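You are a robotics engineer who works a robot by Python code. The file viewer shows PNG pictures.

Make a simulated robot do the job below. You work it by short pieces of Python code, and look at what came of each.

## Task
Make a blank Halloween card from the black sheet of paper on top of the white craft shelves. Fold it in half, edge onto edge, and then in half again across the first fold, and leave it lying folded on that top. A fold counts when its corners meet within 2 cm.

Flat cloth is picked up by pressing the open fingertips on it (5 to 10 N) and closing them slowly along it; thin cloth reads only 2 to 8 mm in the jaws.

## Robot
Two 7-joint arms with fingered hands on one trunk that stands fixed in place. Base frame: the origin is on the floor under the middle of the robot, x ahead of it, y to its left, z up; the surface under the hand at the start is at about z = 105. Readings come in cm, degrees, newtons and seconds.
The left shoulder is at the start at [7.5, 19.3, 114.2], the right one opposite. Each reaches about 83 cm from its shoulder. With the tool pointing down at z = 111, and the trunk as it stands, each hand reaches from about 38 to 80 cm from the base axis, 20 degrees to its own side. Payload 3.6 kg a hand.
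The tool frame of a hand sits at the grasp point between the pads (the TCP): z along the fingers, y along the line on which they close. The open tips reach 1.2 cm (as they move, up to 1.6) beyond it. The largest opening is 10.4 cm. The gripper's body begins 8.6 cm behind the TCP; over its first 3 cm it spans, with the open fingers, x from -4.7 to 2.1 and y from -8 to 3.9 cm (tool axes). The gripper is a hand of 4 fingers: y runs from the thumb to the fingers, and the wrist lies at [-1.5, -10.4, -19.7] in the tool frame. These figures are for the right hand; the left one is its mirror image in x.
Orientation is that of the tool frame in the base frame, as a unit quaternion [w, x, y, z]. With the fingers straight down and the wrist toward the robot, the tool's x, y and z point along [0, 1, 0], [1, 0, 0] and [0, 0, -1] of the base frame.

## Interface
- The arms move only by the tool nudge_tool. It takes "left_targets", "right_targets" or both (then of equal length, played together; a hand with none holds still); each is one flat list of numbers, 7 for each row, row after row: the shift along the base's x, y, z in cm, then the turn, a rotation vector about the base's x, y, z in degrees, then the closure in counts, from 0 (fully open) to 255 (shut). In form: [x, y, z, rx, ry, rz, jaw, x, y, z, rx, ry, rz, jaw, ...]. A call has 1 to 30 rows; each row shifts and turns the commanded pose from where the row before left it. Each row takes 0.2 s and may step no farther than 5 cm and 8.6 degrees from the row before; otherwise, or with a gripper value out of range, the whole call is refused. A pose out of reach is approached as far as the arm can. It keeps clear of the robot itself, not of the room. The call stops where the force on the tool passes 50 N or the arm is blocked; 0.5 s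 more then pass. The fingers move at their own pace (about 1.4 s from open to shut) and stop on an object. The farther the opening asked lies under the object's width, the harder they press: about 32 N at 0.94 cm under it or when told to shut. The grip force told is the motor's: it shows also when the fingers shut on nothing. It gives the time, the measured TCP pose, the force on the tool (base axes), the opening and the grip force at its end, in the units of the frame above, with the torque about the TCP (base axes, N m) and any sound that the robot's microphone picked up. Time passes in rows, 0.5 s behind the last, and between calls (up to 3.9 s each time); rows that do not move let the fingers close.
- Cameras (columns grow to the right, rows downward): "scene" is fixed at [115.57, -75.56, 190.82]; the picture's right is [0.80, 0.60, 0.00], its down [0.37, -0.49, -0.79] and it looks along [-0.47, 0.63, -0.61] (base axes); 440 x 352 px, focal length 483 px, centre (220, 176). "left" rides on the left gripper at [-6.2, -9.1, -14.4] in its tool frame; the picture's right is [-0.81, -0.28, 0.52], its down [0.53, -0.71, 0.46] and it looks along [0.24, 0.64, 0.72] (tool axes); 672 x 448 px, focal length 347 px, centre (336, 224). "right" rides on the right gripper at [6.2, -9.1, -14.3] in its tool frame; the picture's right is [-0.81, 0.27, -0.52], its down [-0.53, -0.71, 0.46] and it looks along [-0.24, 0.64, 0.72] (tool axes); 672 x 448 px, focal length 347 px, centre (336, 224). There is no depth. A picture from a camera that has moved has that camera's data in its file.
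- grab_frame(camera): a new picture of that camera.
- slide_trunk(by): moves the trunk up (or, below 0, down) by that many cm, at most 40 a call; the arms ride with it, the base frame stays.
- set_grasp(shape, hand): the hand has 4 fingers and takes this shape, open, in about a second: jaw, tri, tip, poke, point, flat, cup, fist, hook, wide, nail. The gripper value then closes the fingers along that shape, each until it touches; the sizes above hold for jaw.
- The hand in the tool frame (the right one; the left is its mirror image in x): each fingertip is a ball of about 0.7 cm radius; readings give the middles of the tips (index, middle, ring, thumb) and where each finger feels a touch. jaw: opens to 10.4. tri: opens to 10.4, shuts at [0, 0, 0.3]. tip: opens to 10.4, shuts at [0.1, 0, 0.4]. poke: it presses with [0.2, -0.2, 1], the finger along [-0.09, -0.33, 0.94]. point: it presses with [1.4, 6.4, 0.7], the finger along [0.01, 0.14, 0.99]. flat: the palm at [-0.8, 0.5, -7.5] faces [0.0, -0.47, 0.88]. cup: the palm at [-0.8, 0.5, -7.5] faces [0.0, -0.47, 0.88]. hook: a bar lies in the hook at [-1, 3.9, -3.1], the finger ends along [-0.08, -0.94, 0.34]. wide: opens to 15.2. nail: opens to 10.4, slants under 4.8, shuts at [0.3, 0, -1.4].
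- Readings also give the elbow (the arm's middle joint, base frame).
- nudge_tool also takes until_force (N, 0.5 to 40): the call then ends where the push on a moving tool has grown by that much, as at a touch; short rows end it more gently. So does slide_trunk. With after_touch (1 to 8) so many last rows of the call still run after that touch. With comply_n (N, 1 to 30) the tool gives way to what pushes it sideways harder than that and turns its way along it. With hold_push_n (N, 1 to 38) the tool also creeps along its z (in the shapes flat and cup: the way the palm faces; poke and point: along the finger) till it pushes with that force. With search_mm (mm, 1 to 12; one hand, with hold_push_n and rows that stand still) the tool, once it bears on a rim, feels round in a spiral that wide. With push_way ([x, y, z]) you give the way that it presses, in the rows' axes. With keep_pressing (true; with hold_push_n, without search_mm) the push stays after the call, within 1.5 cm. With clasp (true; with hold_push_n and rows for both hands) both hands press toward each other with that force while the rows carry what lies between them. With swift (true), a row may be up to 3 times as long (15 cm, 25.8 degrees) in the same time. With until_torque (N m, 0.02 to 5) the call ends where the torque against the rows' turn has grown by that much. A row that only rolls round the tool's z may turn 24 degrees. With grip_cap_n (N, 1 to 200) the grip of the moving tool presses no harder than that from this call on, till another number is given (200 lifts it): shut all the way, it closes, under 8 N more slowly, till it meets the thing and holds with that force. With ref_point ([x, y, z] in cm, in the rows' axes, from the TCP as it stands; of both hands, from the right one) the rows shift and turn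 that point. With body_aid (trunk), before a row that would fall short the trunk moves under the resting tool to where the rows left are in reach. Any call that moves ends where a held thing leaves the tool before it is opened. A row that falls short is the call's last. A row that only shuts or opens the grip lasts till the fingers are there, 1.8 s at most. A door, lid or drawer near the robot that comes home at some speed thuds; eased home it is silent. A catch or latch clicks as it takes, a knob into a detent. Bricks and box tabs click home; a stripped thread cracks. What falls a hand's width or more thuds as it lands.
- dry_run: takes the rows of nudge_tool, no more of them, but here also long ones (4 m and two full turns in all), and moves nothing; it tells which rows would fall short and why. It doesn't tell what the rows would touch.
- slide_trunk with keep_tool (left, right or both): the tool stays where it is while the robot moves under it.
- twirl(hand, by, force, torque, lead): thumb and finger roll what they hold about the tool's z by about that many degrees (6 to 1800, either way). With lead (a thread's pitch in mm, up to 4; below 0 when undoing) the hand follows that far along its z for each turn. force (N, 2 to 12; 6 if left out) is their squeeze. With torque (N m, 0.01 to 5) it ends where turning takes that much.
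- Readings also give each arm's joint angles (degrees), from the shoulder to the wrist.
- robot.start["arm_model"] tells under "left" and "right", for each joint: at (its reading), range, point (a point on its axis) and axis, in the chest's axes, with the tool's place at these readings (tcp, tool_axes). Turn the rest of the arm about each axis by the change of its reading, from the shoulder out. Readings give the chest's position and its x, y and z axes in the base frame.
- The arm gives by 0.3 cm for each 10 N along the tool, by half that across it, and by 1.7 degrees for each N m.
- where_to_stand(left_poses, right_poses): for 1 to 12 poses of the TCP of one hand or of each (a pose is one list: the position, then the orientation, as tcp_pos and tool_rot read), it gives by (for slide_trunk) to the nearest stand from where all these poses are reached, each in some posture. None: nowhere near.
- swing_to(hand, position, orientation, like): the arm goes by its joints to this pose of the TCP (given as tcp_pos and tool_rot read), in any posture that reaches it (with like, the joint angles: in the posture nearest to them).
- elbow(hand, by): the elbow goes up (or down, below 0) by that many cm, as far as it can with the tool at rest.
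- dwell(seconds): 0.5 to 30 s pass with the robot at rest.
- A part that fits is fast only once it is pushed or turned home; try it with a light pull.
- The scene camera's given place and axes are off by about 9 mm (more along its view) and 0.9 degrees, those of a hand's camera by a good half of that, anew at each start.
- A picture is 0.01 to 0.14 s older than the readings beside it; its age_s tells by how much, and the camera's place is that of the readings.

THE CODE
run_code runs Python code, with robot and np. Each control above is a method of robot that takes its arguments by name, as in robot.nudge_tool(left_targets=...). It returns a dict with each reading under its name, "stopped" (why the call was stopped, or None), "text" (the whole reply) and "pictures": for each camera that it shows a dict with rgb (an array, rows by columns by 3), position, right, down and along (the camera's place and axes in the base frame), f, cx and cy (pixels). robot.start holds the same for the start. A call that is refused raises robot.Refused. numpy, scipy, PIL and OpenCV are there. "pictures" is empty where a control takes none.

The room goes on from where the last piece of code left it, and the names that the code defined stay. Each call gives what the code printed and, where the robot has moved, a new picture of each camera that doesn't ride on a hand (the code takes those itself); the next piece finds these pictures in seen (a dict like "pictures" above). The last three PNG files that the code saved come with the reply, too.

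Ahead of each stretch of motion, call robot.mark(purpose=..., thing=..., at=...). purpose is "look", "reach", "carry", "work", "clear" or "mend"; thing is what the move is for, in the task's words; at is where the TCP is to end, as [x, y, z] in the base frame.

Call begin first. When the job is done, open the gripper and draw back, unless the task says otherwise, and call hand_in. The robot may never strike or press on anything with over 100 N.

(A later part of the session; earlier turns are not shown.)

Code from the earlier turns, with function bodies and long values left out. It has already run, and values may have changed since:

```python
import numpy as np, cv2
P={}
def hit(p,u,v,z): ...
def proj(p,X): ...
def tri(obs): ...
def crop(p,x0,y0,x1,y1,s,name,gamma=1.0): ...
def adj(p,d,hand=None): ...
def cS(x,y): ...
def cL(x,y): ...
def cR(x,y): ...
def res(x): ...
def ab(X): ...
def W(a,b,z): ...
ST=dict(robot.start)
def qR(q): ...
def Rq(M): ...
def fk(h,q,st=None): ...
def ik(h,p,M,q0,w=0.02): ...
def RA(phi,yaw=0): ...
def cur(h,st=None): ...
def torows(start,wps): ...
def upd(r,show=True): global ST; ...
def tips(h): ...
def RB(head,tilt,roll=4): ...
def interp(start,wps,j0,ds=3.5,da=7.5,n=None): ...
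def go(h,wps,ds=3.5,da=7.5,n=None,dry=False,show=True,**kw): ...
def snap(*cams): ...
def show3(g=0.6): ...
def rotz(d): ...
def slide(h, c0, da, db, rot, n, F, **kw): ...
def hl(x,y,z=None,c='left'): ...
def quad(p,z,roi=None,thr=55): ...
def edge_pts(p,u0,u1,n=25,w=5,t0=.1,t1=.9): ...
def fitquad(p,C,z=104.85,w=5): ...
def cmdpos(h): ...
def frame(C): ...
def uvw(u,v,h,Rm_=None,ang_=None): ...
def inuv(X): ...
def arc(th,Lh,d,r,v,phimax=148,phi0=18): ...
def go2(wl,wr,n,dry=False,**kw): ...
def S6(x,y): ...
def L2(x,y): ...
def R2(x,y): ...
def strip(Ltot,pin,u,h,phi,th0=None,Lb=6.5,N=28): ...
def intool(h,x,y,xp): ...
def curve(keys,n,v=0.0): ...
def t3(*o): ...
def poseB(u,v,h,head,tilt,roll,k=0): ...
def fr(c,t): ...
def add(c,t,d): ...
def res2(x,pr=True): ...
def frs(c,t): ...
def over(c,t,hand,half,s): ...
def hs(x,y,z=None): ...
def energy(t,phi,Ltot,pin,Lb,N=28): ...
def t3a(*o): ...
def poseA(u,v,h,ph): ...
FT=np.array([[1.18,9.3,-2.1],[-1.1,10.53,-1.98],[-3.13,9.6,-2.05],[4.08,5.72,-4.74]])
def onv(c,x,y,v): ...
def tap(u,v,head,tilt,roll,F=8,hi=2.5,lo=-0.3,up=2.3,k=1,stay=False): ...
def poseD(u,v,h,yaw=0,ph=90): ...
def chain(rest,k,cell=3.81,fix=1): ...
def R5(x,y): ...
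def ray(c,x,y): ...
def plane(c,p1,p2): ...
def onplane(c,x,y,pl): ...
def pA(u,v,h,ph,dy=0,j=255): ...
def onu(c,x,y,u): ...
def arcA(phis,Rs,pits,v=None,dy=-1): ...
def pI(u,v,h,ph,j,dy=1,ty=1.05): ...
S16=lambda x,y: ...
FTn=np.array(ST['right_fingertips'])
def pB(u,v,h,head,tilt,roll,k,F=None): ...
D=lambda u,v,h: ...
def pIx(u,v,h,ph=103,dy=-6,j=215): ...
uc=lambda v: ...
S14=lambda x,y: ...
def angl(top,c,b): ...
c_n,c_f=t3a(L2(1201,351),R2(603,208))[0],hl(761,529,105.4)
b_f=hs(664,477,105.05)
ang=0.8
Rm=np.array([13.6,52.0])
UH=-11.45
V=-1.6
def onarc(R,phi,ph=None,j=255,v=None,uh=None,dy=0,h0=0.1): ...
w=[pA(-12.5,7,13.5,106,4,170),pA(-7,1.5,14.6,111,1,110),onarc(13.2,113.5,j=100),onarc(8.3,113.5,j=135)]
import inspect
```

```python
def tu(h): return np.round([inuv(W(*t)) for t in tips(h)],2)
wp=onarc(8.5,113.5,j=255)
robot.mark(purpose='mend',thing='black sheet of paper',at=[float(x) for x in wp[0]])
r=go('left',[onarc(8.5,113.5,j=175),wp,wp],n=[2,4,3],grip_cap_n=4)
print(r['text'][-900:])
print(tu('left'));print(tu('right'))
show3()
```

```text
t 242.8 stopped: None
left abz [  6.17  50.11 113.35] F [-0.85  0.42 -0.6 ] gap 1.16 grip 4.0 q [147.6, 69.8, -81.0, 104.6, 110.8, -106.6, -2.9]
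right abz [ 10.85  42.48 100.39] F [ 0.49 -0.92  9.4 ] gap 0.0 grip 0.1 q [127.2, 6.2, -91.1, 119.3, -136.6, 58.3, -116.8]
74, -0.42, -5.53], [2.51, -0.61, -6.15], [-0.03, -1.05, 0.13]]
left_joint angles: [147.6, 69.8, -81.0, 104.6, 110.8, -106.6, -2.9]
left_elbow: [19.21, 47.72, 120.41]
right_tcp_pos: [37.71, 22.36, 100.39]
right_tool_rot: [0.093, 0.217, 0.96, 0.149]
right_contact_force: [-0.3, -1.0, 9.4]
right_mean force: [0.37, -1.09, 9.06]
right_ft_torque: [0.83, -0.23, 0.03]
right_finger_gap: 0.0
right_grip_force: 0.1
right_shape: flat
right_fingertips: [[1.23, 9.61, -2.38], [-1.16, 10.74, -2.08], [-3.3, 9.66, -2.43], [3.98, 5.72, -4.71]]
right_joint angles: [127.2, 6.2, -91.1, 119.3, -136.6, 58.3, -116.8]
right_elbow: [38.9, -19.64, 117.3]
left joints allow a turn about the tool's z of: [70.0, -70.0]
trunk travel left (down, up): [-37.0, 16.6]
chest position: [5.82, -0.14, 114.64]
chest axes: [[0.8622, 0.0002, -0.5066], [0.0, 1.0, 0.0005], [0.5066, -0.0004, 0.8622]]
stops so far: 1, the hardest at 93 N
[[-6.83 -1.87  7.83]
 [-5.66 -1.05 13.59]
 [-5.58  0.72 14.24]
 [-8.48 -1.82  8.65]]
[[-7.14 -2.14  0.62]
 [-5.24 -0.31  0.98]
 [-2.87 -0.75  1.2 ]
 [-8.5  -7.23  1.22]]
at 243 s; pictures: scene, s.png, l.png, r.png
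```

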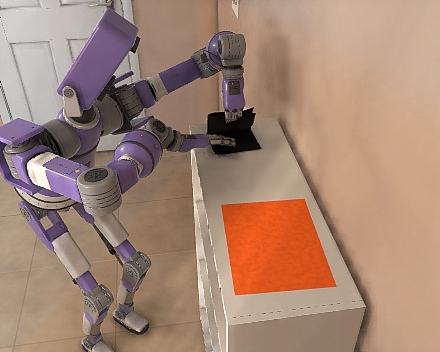

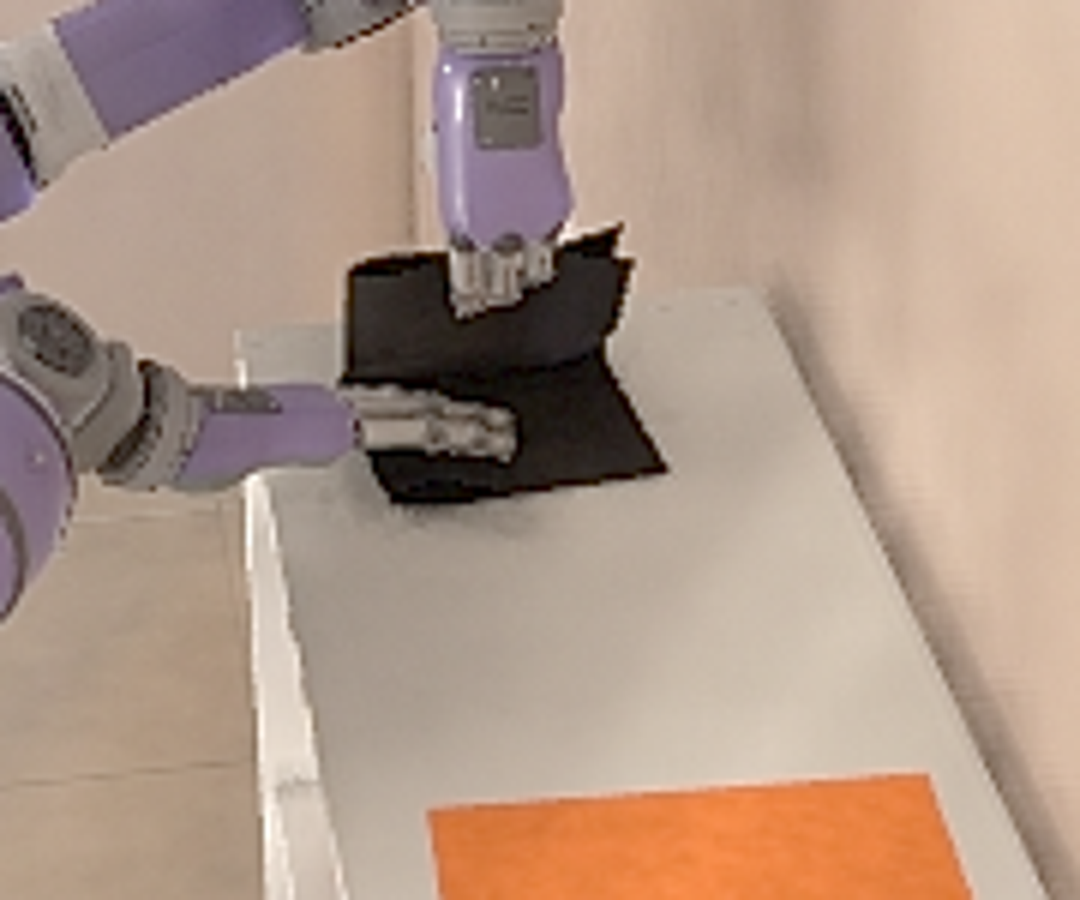

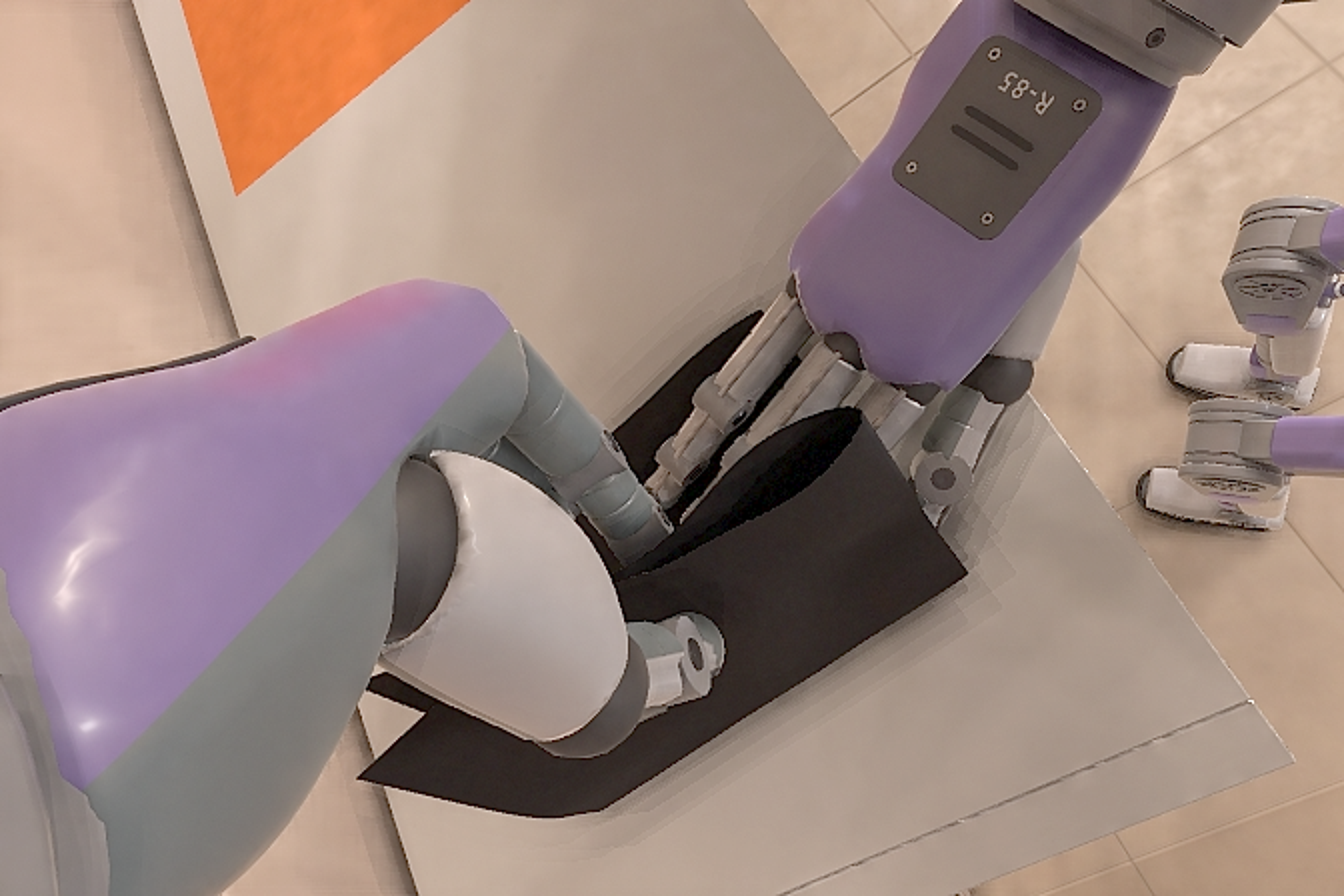

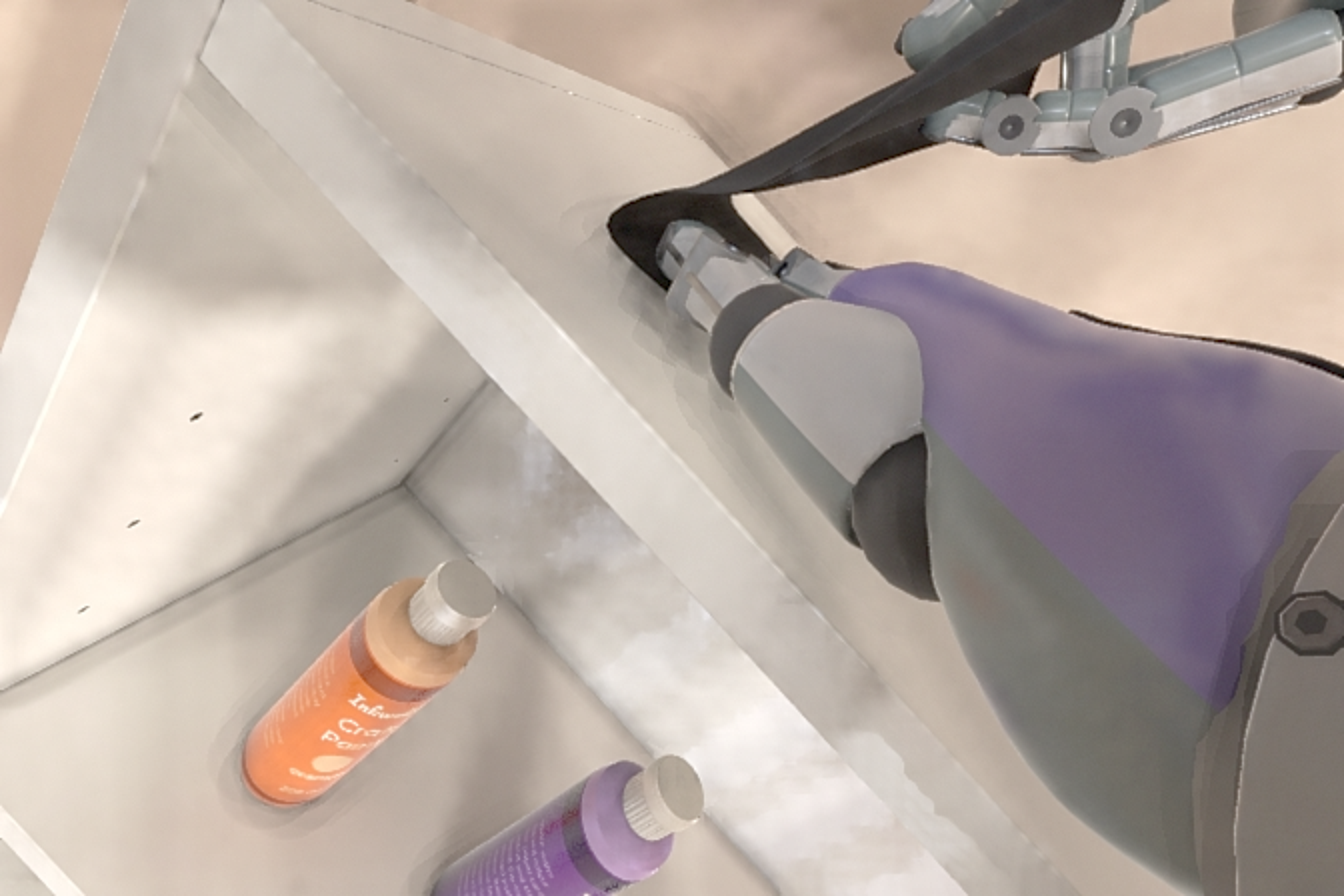

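```python
print(r['text'][:900])
r=robot.grab_frame(camera='left');print(r['text'][:1200])
phis=[105,95,85,75,65,55,45,35,27]
wps=[onarc(8.3,f,ph=max(f,30),dy=-1 if f>50 else -4) for f in phis]
go('left',wps,n=[2]*len(wps),dry=True)
print(FT,FTn)
```

```text
time: 242.8
left_tcp_pos: [39.79, 31.07, 113.35]
left_tool_rot: [-0.186, 0.903, 0.38, -0.079]
left_contact_force: [-0.3, 0.9, -0.6]
left_mean force: [0.08, -0.4, 0.07]
left_ft_torque: [0.04, 0.01, 0.01]
left_finger_gap: 1.16
left_grip_force: 4.0
left_shape: tip
left_fingertips: [[-0.08, 0.79, 0.23], [0.74, -0.42, -5.53], [2.51, -0.61, -6.15], [-0.03, -1.05, 0.13]]
left_joint angles: [147.6, 69.8, -81.0, 104.6, 110.8, -106.6, -2.9]
left_elbow: [19.21, 47.72, 120.41]
right_tcp_pos: [37.71, 22.36, 100.39]
right_tool_rot: [0.093, 0.217, 0.96, 0.149]
right_contact_force: [-0.3, -1.0, 9.4]
right_mean force: [0.37, -1.09, 9.06]
right_ft_torque: [0.83, -0.23, 0.03]
right_finger_gap: 0.0
right_grip_force: 0.1
right_shape: flat
right_fingertips: [[1.23, 9.61, -2.38], [-1.16, 10.74, -2.08], [-3.3, 9.66, -2.43], [3.98, 5.72, -4.71]]
right_joint angles: [127.2, 6.2, -91.1, 119.3, -136.6, 58.3, -116.8
taken
18 every row is in reach
left fingertips at the last pose, as now bent (base frame): [[32.0, 38.9, 109.8], [29.0, 43.7, 111.7], [29.7, 45.4, 111.8], [31.4, 39.7, 108.3]]
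[[ 1.18  9.3  -2.1 ]
 [-1.1  10.53 -1.98]
 [-3.13  9.6  -2.05]
 [ 4.08  5.72 -4.74]] [[ 1.12  9.59 -2.42]
 [-1.04 10.54 -2.03]
 [-3.21  9.67 -2.33]
 [ 3.98  5.72 -4.71]]
at 243 s; pictures: scene
```

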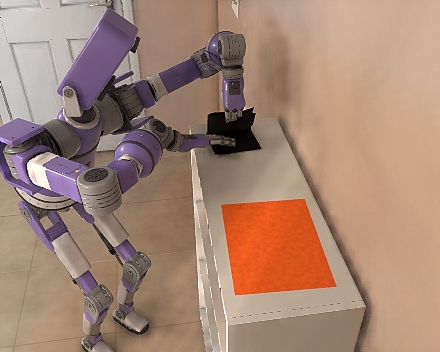

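```python
phis=[110,103,95,85,75]
wps=[onarc(R,f,dy=-1) for f,R in zip(phis,[8.5,8.45,8.4,8.35,8.3])]
robot.mark(purpose='mend',thing='black sheet of paper',at=[float(x) for x in wps[-1][0]])
r=go('left',wps,n=[3,2,2,2,2])
print(ST['left_fingertips'],tu('left'));print(tu('right'))
show3()
```

```text
t 246.2 stopped: None
left abz [  0.35  50.4  113.42] F [-0.64  0.49  1.2 ] gap 0.62 grip 4.2 q [145.6, 103.2, -77.2, 114.4, 125.8, -79.5, -24.4]
right abz [ 10.83  42.46 100.39] F [ 0.92 -2.33  9.1 ] gap 0.0 grip 0.0 q [127.3, 6.1, -91.1, 119.2, -136.3, 58.4, -116.8]
[[-0.16, 0.65, 0.35], [0.74, -0.42, -5.53], [2.51, -0.61, -6.15], [-0.02, -0.91, 0.23]] [[-12.55  -1.58   8.25]
 [-15.09  -0.62  13.65]
 [-15.41   1.16  14.19]
 [-14.09  -1.43   7.96]]
[[-7.13 -2.2   0.71]
 [-5.43 -0.25  0.99]
 [-2.93 -0.75  1.18]
 [-8.56 -7.24  1.19]]
at 246 s; pictures: scene, s.png, l.png, r.png
```

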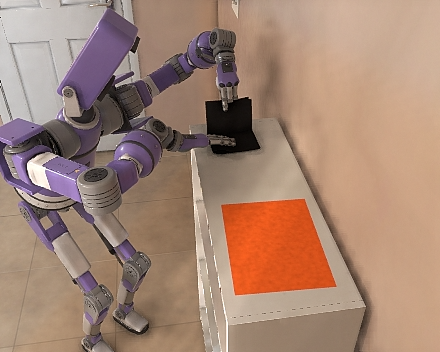

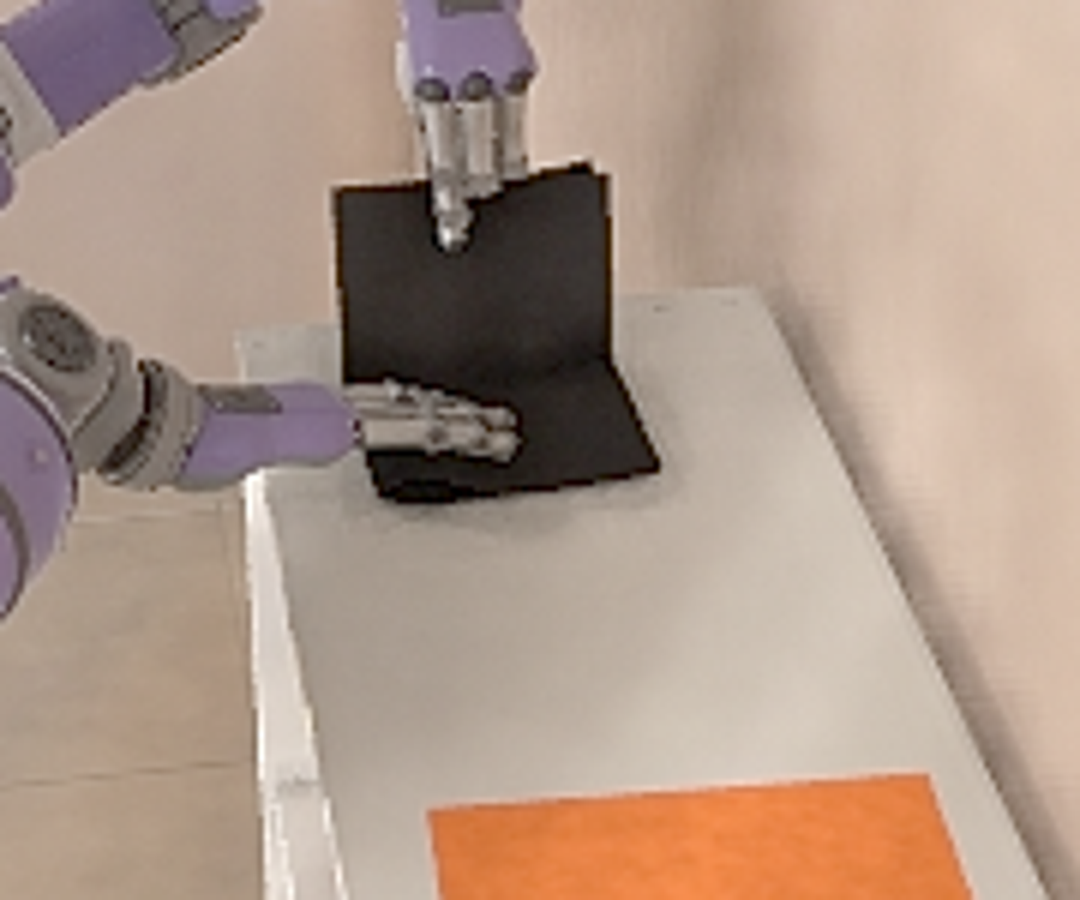

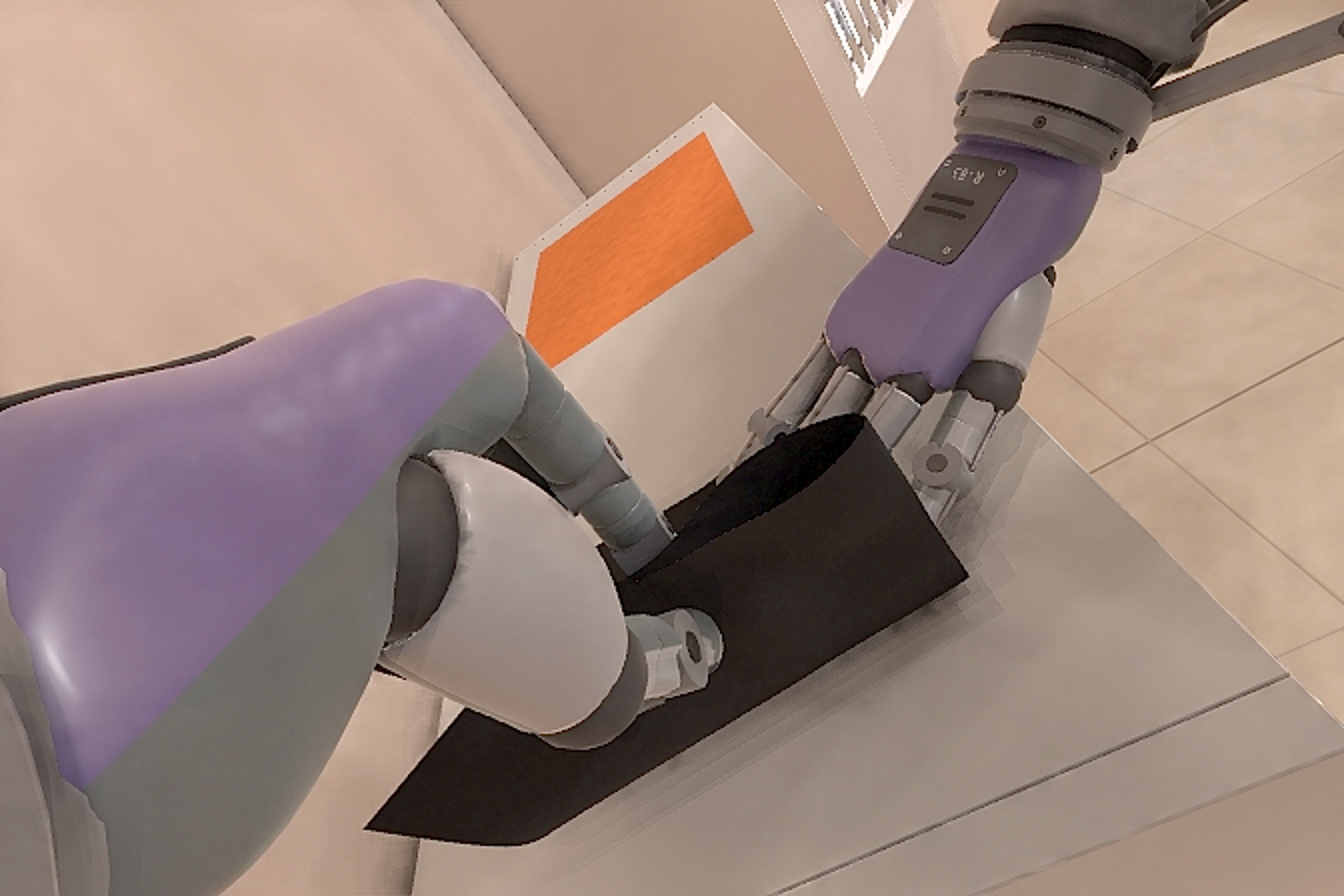

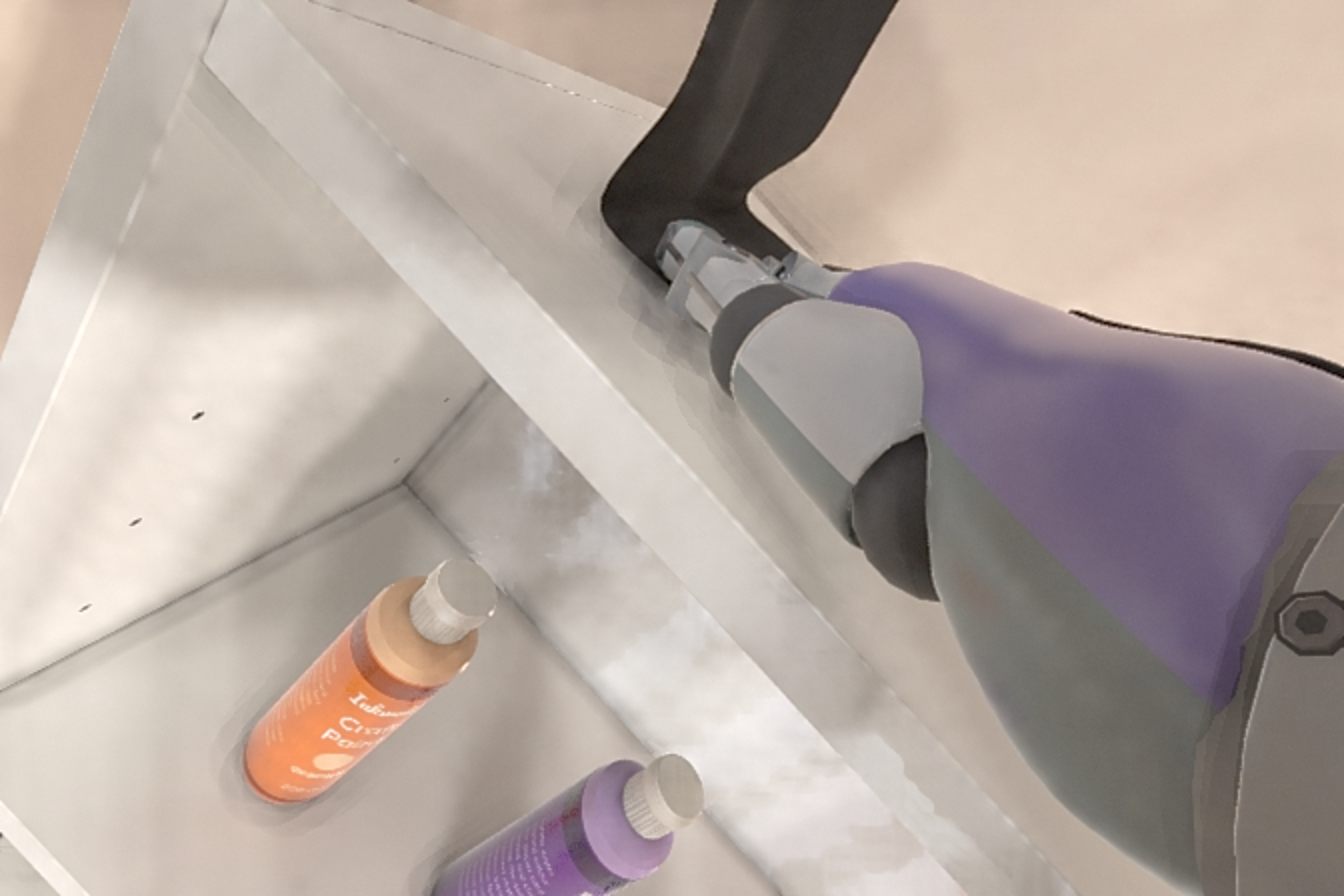

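```python
for p in [(660,280),(630,255),(608,228),(601,205),(612,178),(640,143),(665,110),(690,70),(705,35),(716,0)]:
    print(p,np.round(onv('right',*p,-7.6),2))
print('far')
for p in [(790,255),(765,228),(748,205),(752,185),(780,165),(815,145),(850,85),(895,0)]:
    print(p,np.round(onv('right',*p,7.5),2))
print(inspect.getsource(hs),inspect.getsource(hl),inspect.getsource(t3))
print('left nose',hl(968,578,0.2),hl(540,840,0.2))
print('scene',hs(660,468,0.1),hs(612,365,0.1),hs(385,500,0.1))
crop(P['right'],270,0,470,160,6,'r.png',0.45)
```

```text
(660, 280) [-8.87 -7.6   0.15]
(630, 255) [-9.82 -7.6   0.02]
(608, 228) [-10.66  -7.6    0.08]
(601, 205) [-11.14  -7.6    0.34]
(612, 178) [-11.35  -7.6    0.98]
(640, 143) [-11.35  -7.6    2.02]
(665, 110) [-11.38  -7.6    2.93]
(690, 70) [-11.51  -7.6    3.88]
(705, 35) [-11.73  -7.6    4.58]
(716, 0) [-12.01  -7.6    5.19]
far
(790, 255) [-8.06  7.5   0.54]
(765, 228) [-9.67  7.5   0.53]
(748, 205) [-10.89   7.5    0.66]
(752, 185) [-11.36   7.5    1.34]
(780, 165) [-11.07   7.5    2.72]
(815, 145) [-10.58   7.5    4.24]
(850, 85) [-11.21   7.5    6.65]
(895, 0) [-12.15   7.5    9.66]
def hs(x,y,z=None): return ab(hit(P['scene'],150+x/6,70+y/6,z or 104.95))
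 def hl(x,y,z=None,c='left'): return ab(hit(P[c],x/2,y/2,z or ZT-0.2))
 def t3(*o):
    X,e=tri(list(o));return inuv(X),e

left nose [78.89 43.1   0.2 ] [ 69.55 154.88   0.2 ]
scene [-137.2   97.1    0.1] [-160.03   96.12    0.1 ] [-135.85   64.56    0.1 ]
at 246 s; pictures: r.png
```

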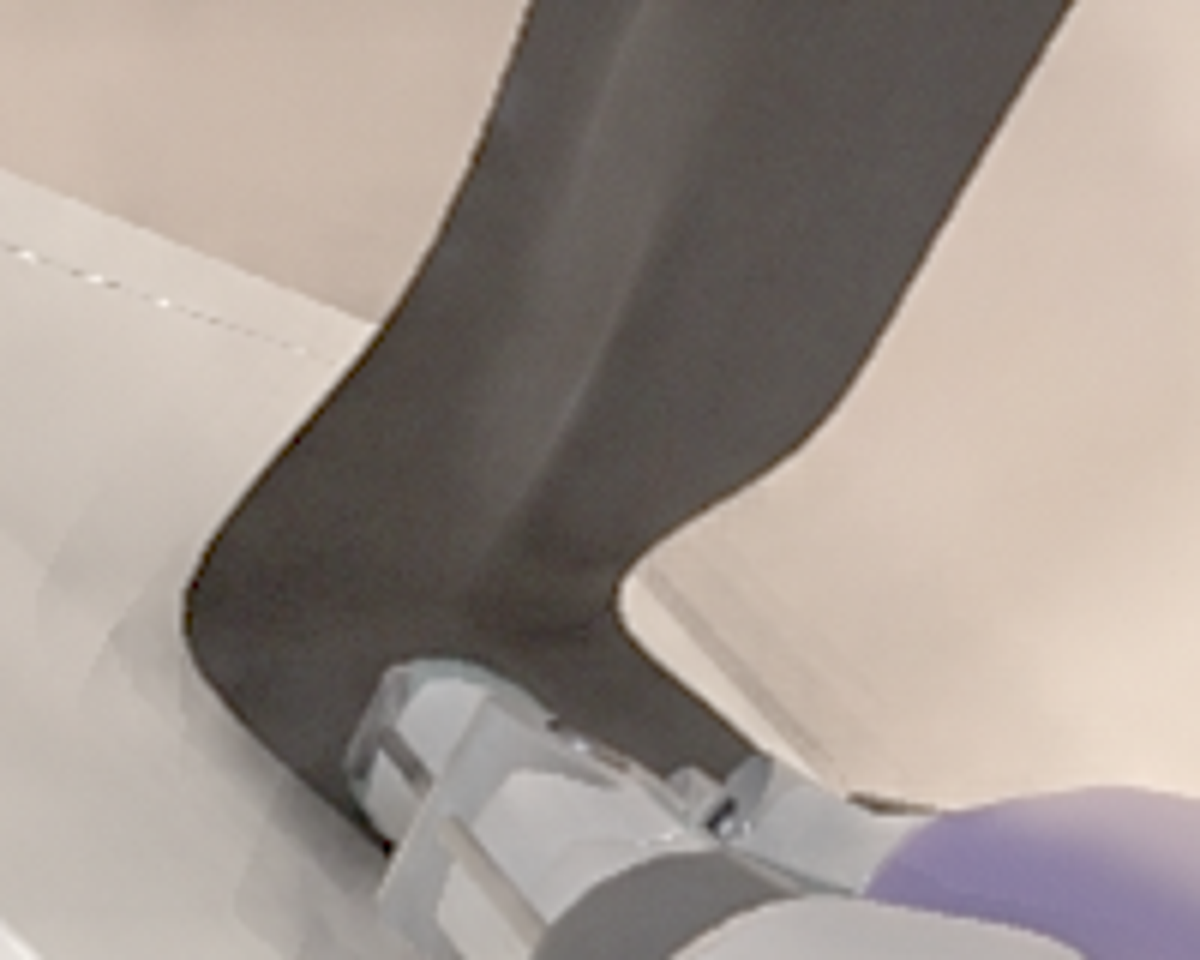

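```python
phis=[65,55,45,36,28]
wps=[onarc(8.25,f,ph=max(f,32),dy=d) for f,d in zip(phis,[-1,-1.5,-2,-2.5,-3])]
go('left',wps,n=[2]*5,dry=True)
robot.mark(purpose='mend',thing='black sheet of paper',at=[float(x) for x in wps[-1][0]])
r=go('left',wps,n=[2]*5)
print(ST['left_fingertips'],tu('left'));print(tu('right'))
show3()
```

```text
10 every row is in reach
left fingertips at the last pose, as now bent (base frame): [[31.8, 38.8, 110.0], [28.8, 43.5, 112.2], [29.6, 45.2, 112.4], [31.4, 39.6, 108.8]]
t 249.6 stopped: None
left abz [ -5.5   50.09 109.72] F [ 1.34  0.07 -0.9 ] gap 0.61 grip 3.9 q [159.1, 132.0, -105.0, 111.1, 157.3, -68.1, -68.0]
right abz [ 10.79  42.51 100.38] F [-0.42  0.57  8.3 ] gap 9.59 grip 0.0 q [127.3, 6.0, -91.2, 119.1, -136.2, 58.3, -117.0]
[[-0.16, 0.65, 0.35], [0.74, -0.42, -5.53], [2.51, -0.61, -6.15], [-0.02, -0.91, 0.23]] [[-18.49  -1.84   5.09]
 [-24.    -0.66   7.29]
 [-24.53   1.13   7.47]
 [-19.41  -1.64   3.83]]
[[-7.26 -2.17  0.64]
 [-5.49 -0.19  0.96]
 [-2.99 -0.69  1.15]
 [-8.6  -7.19  1.17]]
at 250 s; pictures: scene, s.png, l.png, r.png
```

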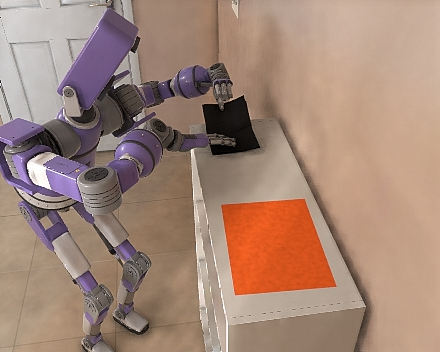

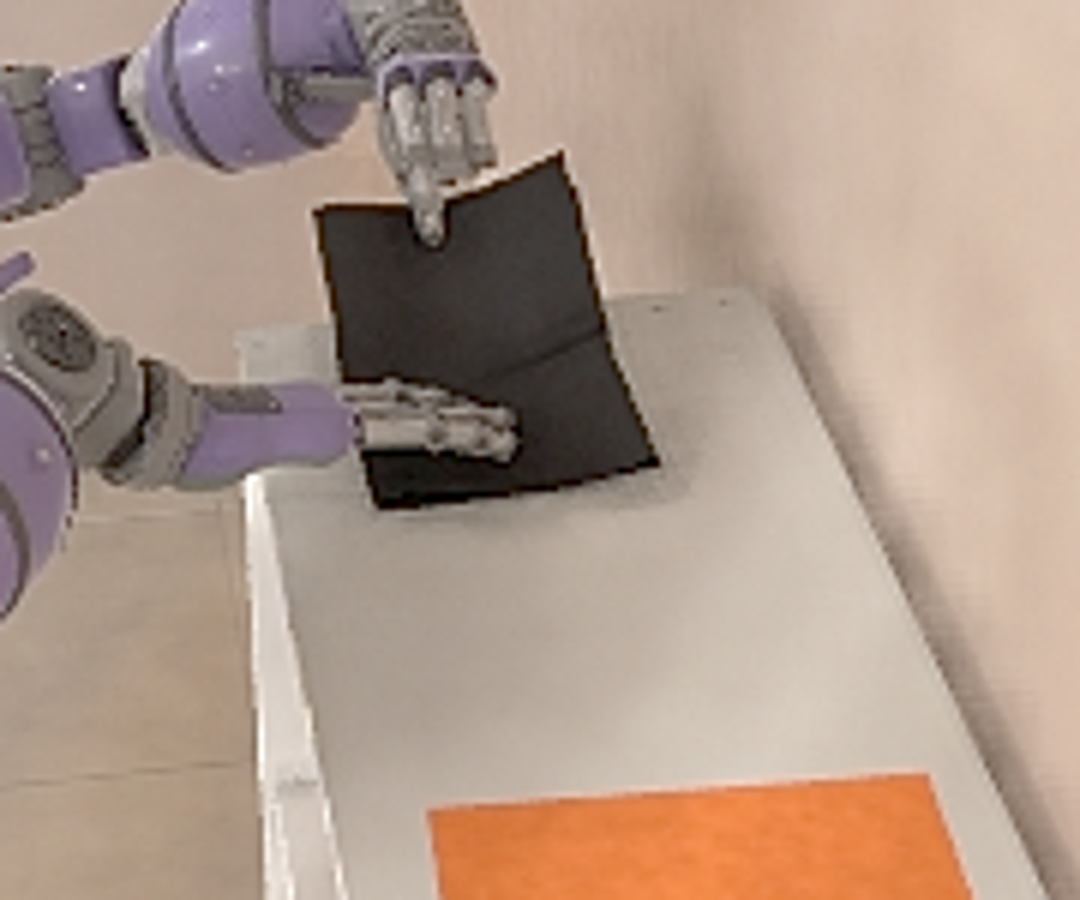

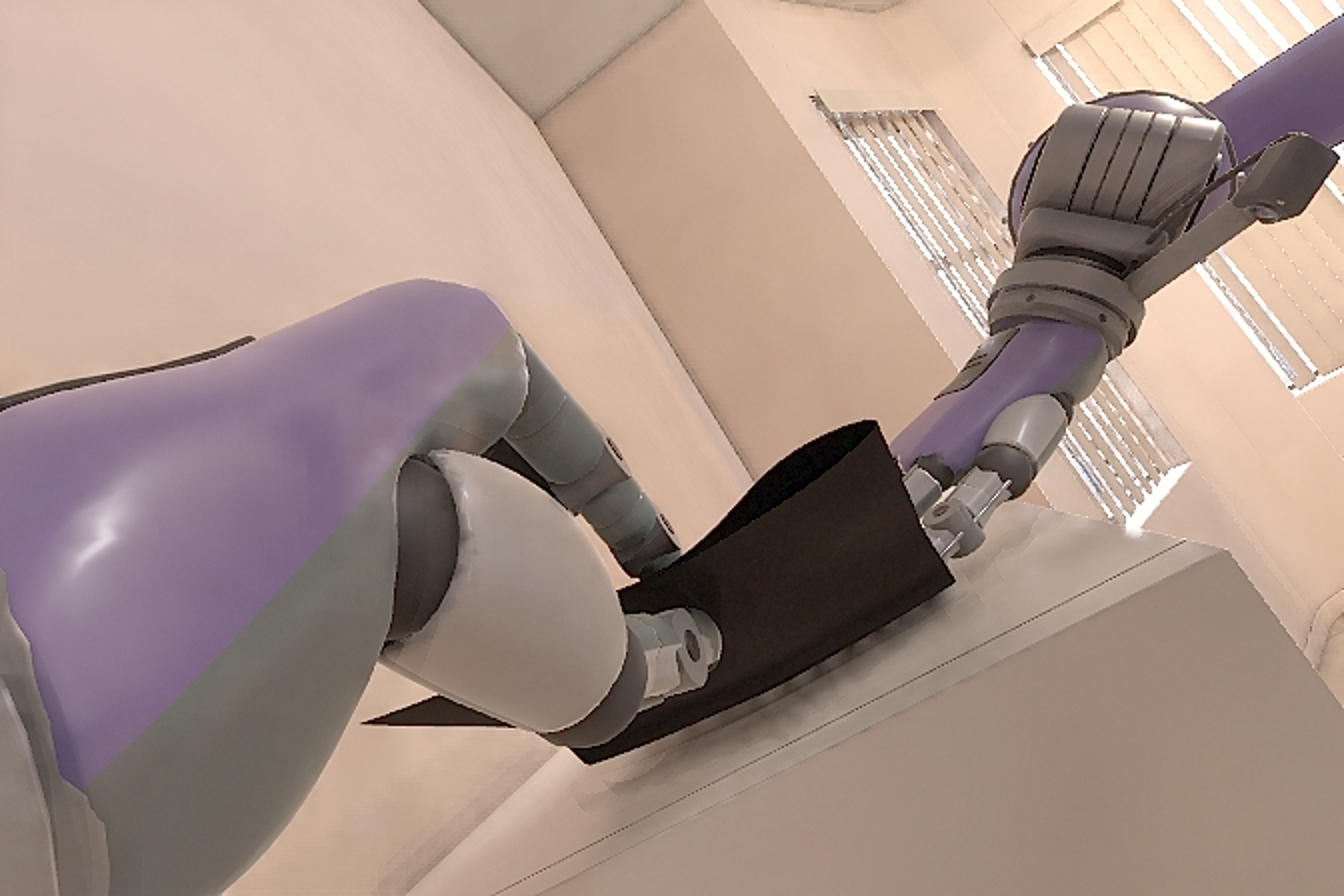

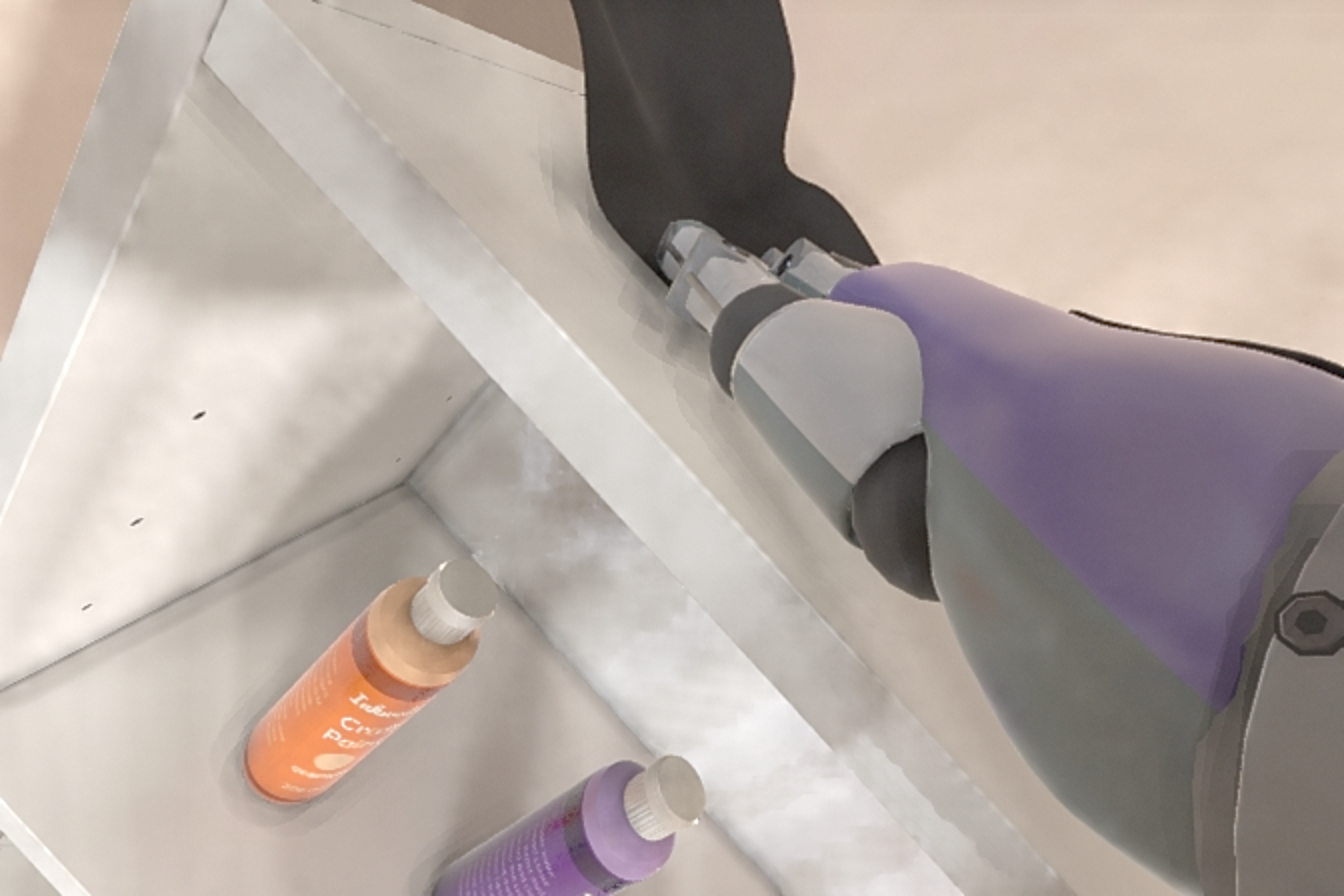

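```python
def tipsof(wp,F=FT): return np.round([inuv(wp[0]+wp[1]@f) for f in F],2)
p,M=cur('right')
print(np.round([inuv(p+M@f) for f in FT],2))
for tilt,roll in [(11,-7),(9,-8),(8,-10),(9,-12),(7,-10),(10,-14)]:
    wp=pB(-11.8,-1,0.7,33,tilt,roll,0,FT)
    print(tilt,roll,tipsof(wp).tolist(), 'wrist',np.round(inuv(wp[0]+wp[1]@np.array([-1.5,-10.4,-19.7])),1))
wp=pB(-11.8,-1,0.7,33,9,-10,0,FT)
go('right',[wp],dry=True)
for p in [(660,280),(630,250),(605,220),(592,185),(587,140),(585,70),(572,0)]:
    print(p,np.round(onv('right',*p,-7.6),2))
for p in [(878,262),(850,215),(820,185),(795,175),(784,155),(795,70),(780,0)]:
    print(p,np.round(onv('right',*p,7.0),2))
```

```text
[[-7.11 -2.26  0.2 ]
 [-5.35 -0.43  0.75]
 [-3.13 -0.66  0.76]
 [-8.7  -7.23  1.19]]
11 -7 [[-11.8, -1.0, 0.7], [-10.59, 1.23, 1.22], [-8.38, 1.58, 1.26], [-12.08, -6.18, 1.81]] wrist [  2.4 -20.4  12. ]
9 -8 [[-11.8, -1.0, 0.7], [-10.59, 1.22, 1.3], [-8.39, 1.57, 1.35], [-12.05, -6.22, 1.61]] wrist [  2.5 -20.8  11.2]
8 -10 [[-11.8, -1.0, 0.7], [-10.61, 1.2, 1.4], [-8.41, 1.56, 1.5], [-12.05, -6.25, 1.43]] wrist [  2.3 -21.1  10.8]
9 -12 [[-11.8, -1.0, 0.7], [-10.63, 1.19, 1.45], [-8.44, 1.54, 1.65], [-12.1, -6.26, 1.4]] wrist [  1.9 -21.2  11.3]
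7 -10 [[-11.8, -1.0, 0.7], [-10.61, 1.19, 1.42], [-8.41, 1.56, 1.51], [-12.03, -6.26, 1.36]] wrist [  2.5 -21.2  10.4]
10 -14 [[-11.8, -1.0, 0.7], [-10.66, 1.18, 1.51], [-8.47, 1.52, 1.79], [-12.15, -6.26, 1.36]] wrist [  1.4 -21.3  11.7]
3 every row is in reach
right fingertips at the last pose, as now bent (base frame): [[37.2, 34.9, 105.4], [39.7, 35.7, 105.8], [41.6, 34.1, 106.2], [33.5, 31.1, 105.9]]
(660, 280) [-8.75 -7.6   0.2 ]
(630, 250) [-9.78 -7.6   0.16]
(605, 220) [-10.72  -7.6    0.2 ]
(592, 185) [-11.51  -7.6    0.56]
(587, 140) [-12.26  -7.6    1.2 ]
(585, 70) [-13.28  -7.6    2.26]
(572, 0) [-14.45  -7.6    3.09]
(878, 262) [-5.16  7.    3.04]
(850, 215) [-7.37  7.    3.46]
(820, 185) [-9.12  7.    3.38]
(795, 175) [-10.15   7.     2.93]
(784, 155) [-11.05   7.     3.13]
(795, 70) [-13.04   7.     5.54]
(780, 0) [-15.28   7.     6.79]
at 250 s; pictures: scene
```

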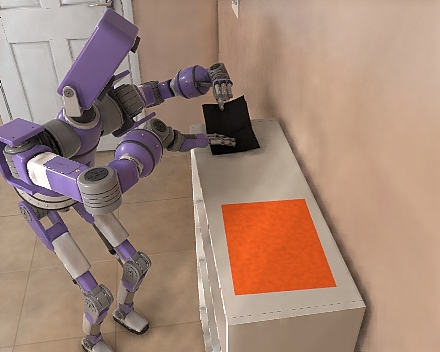

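```python
p,M=cur('right')
w0=(p+D(0,0,1.1),M,0)
w1=pB(-9.8,-1.8,2.0,26,9.5,-9,0,FT)
w2=pB(-11.6,-1.5,1.6,33,8.5,-11,0,FT)
a0=cur('left')+(255,)
a1=pA(-18.75,V,3.6,33,-3)
go2([a0,a1],[w0,w1,w2],([3,5],[2,3,3]),dry=True)
robot.mark(purpose='mend',thing='black sheet of paper',at=[float(x) for x in w2[0]])
r=go2([a0,a1],[w0,w1,w2],([3,5],[2,3,3]))
print(tu('left'));print(tu('right'))
show3()
```

```text
8 every row is in reach
left fingertips at the last pose, as now bent (base frame): [[32.0, 38.8, 109.5], [29.0, 43.4, 111.8], [29.8, 45.1, 112.0], [31.5, 39.6, 108.3]]
right fingertips at the last pose, as now bent (base frame): [[37.0, 34.4, 106.3], [39.4, 35.2, 106.7], [41.3, 33.6, 107.1], [33.3, 30.6, 106.6]]
t 251.7 stopped: None
left abz [ -5.47  50.35 109.26] F [-4.1   0.14  1.5 ] gap 0.61 grip 3.9 q [158.7, 131.6, -105.4, 110.4, 156.9, -68.8, -68.2]
right abz [  8.46  44.67 101.09] F [ 3.82 -0.28 -0.8 ] gap 9.59 grip 0.1 q [129.9, 3.2, -92.2, 110.3, -125.1, 44.1, -137.0]
[[-18.56  -1.57   4.51]
 [-23.91  -0.35   6.91]
 [-24.43   1.45   7.08]
 [-19.39  -1.39   3.37]]
[[-11.41  -1.42   1.13]
 [-10.42   0.89   1.56]
 [ -7.9    1.05   1.92]
 [-11.64  -6.69   1.54]]
at 252 s; pictures: scene, s.png, l.png, r.png
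```

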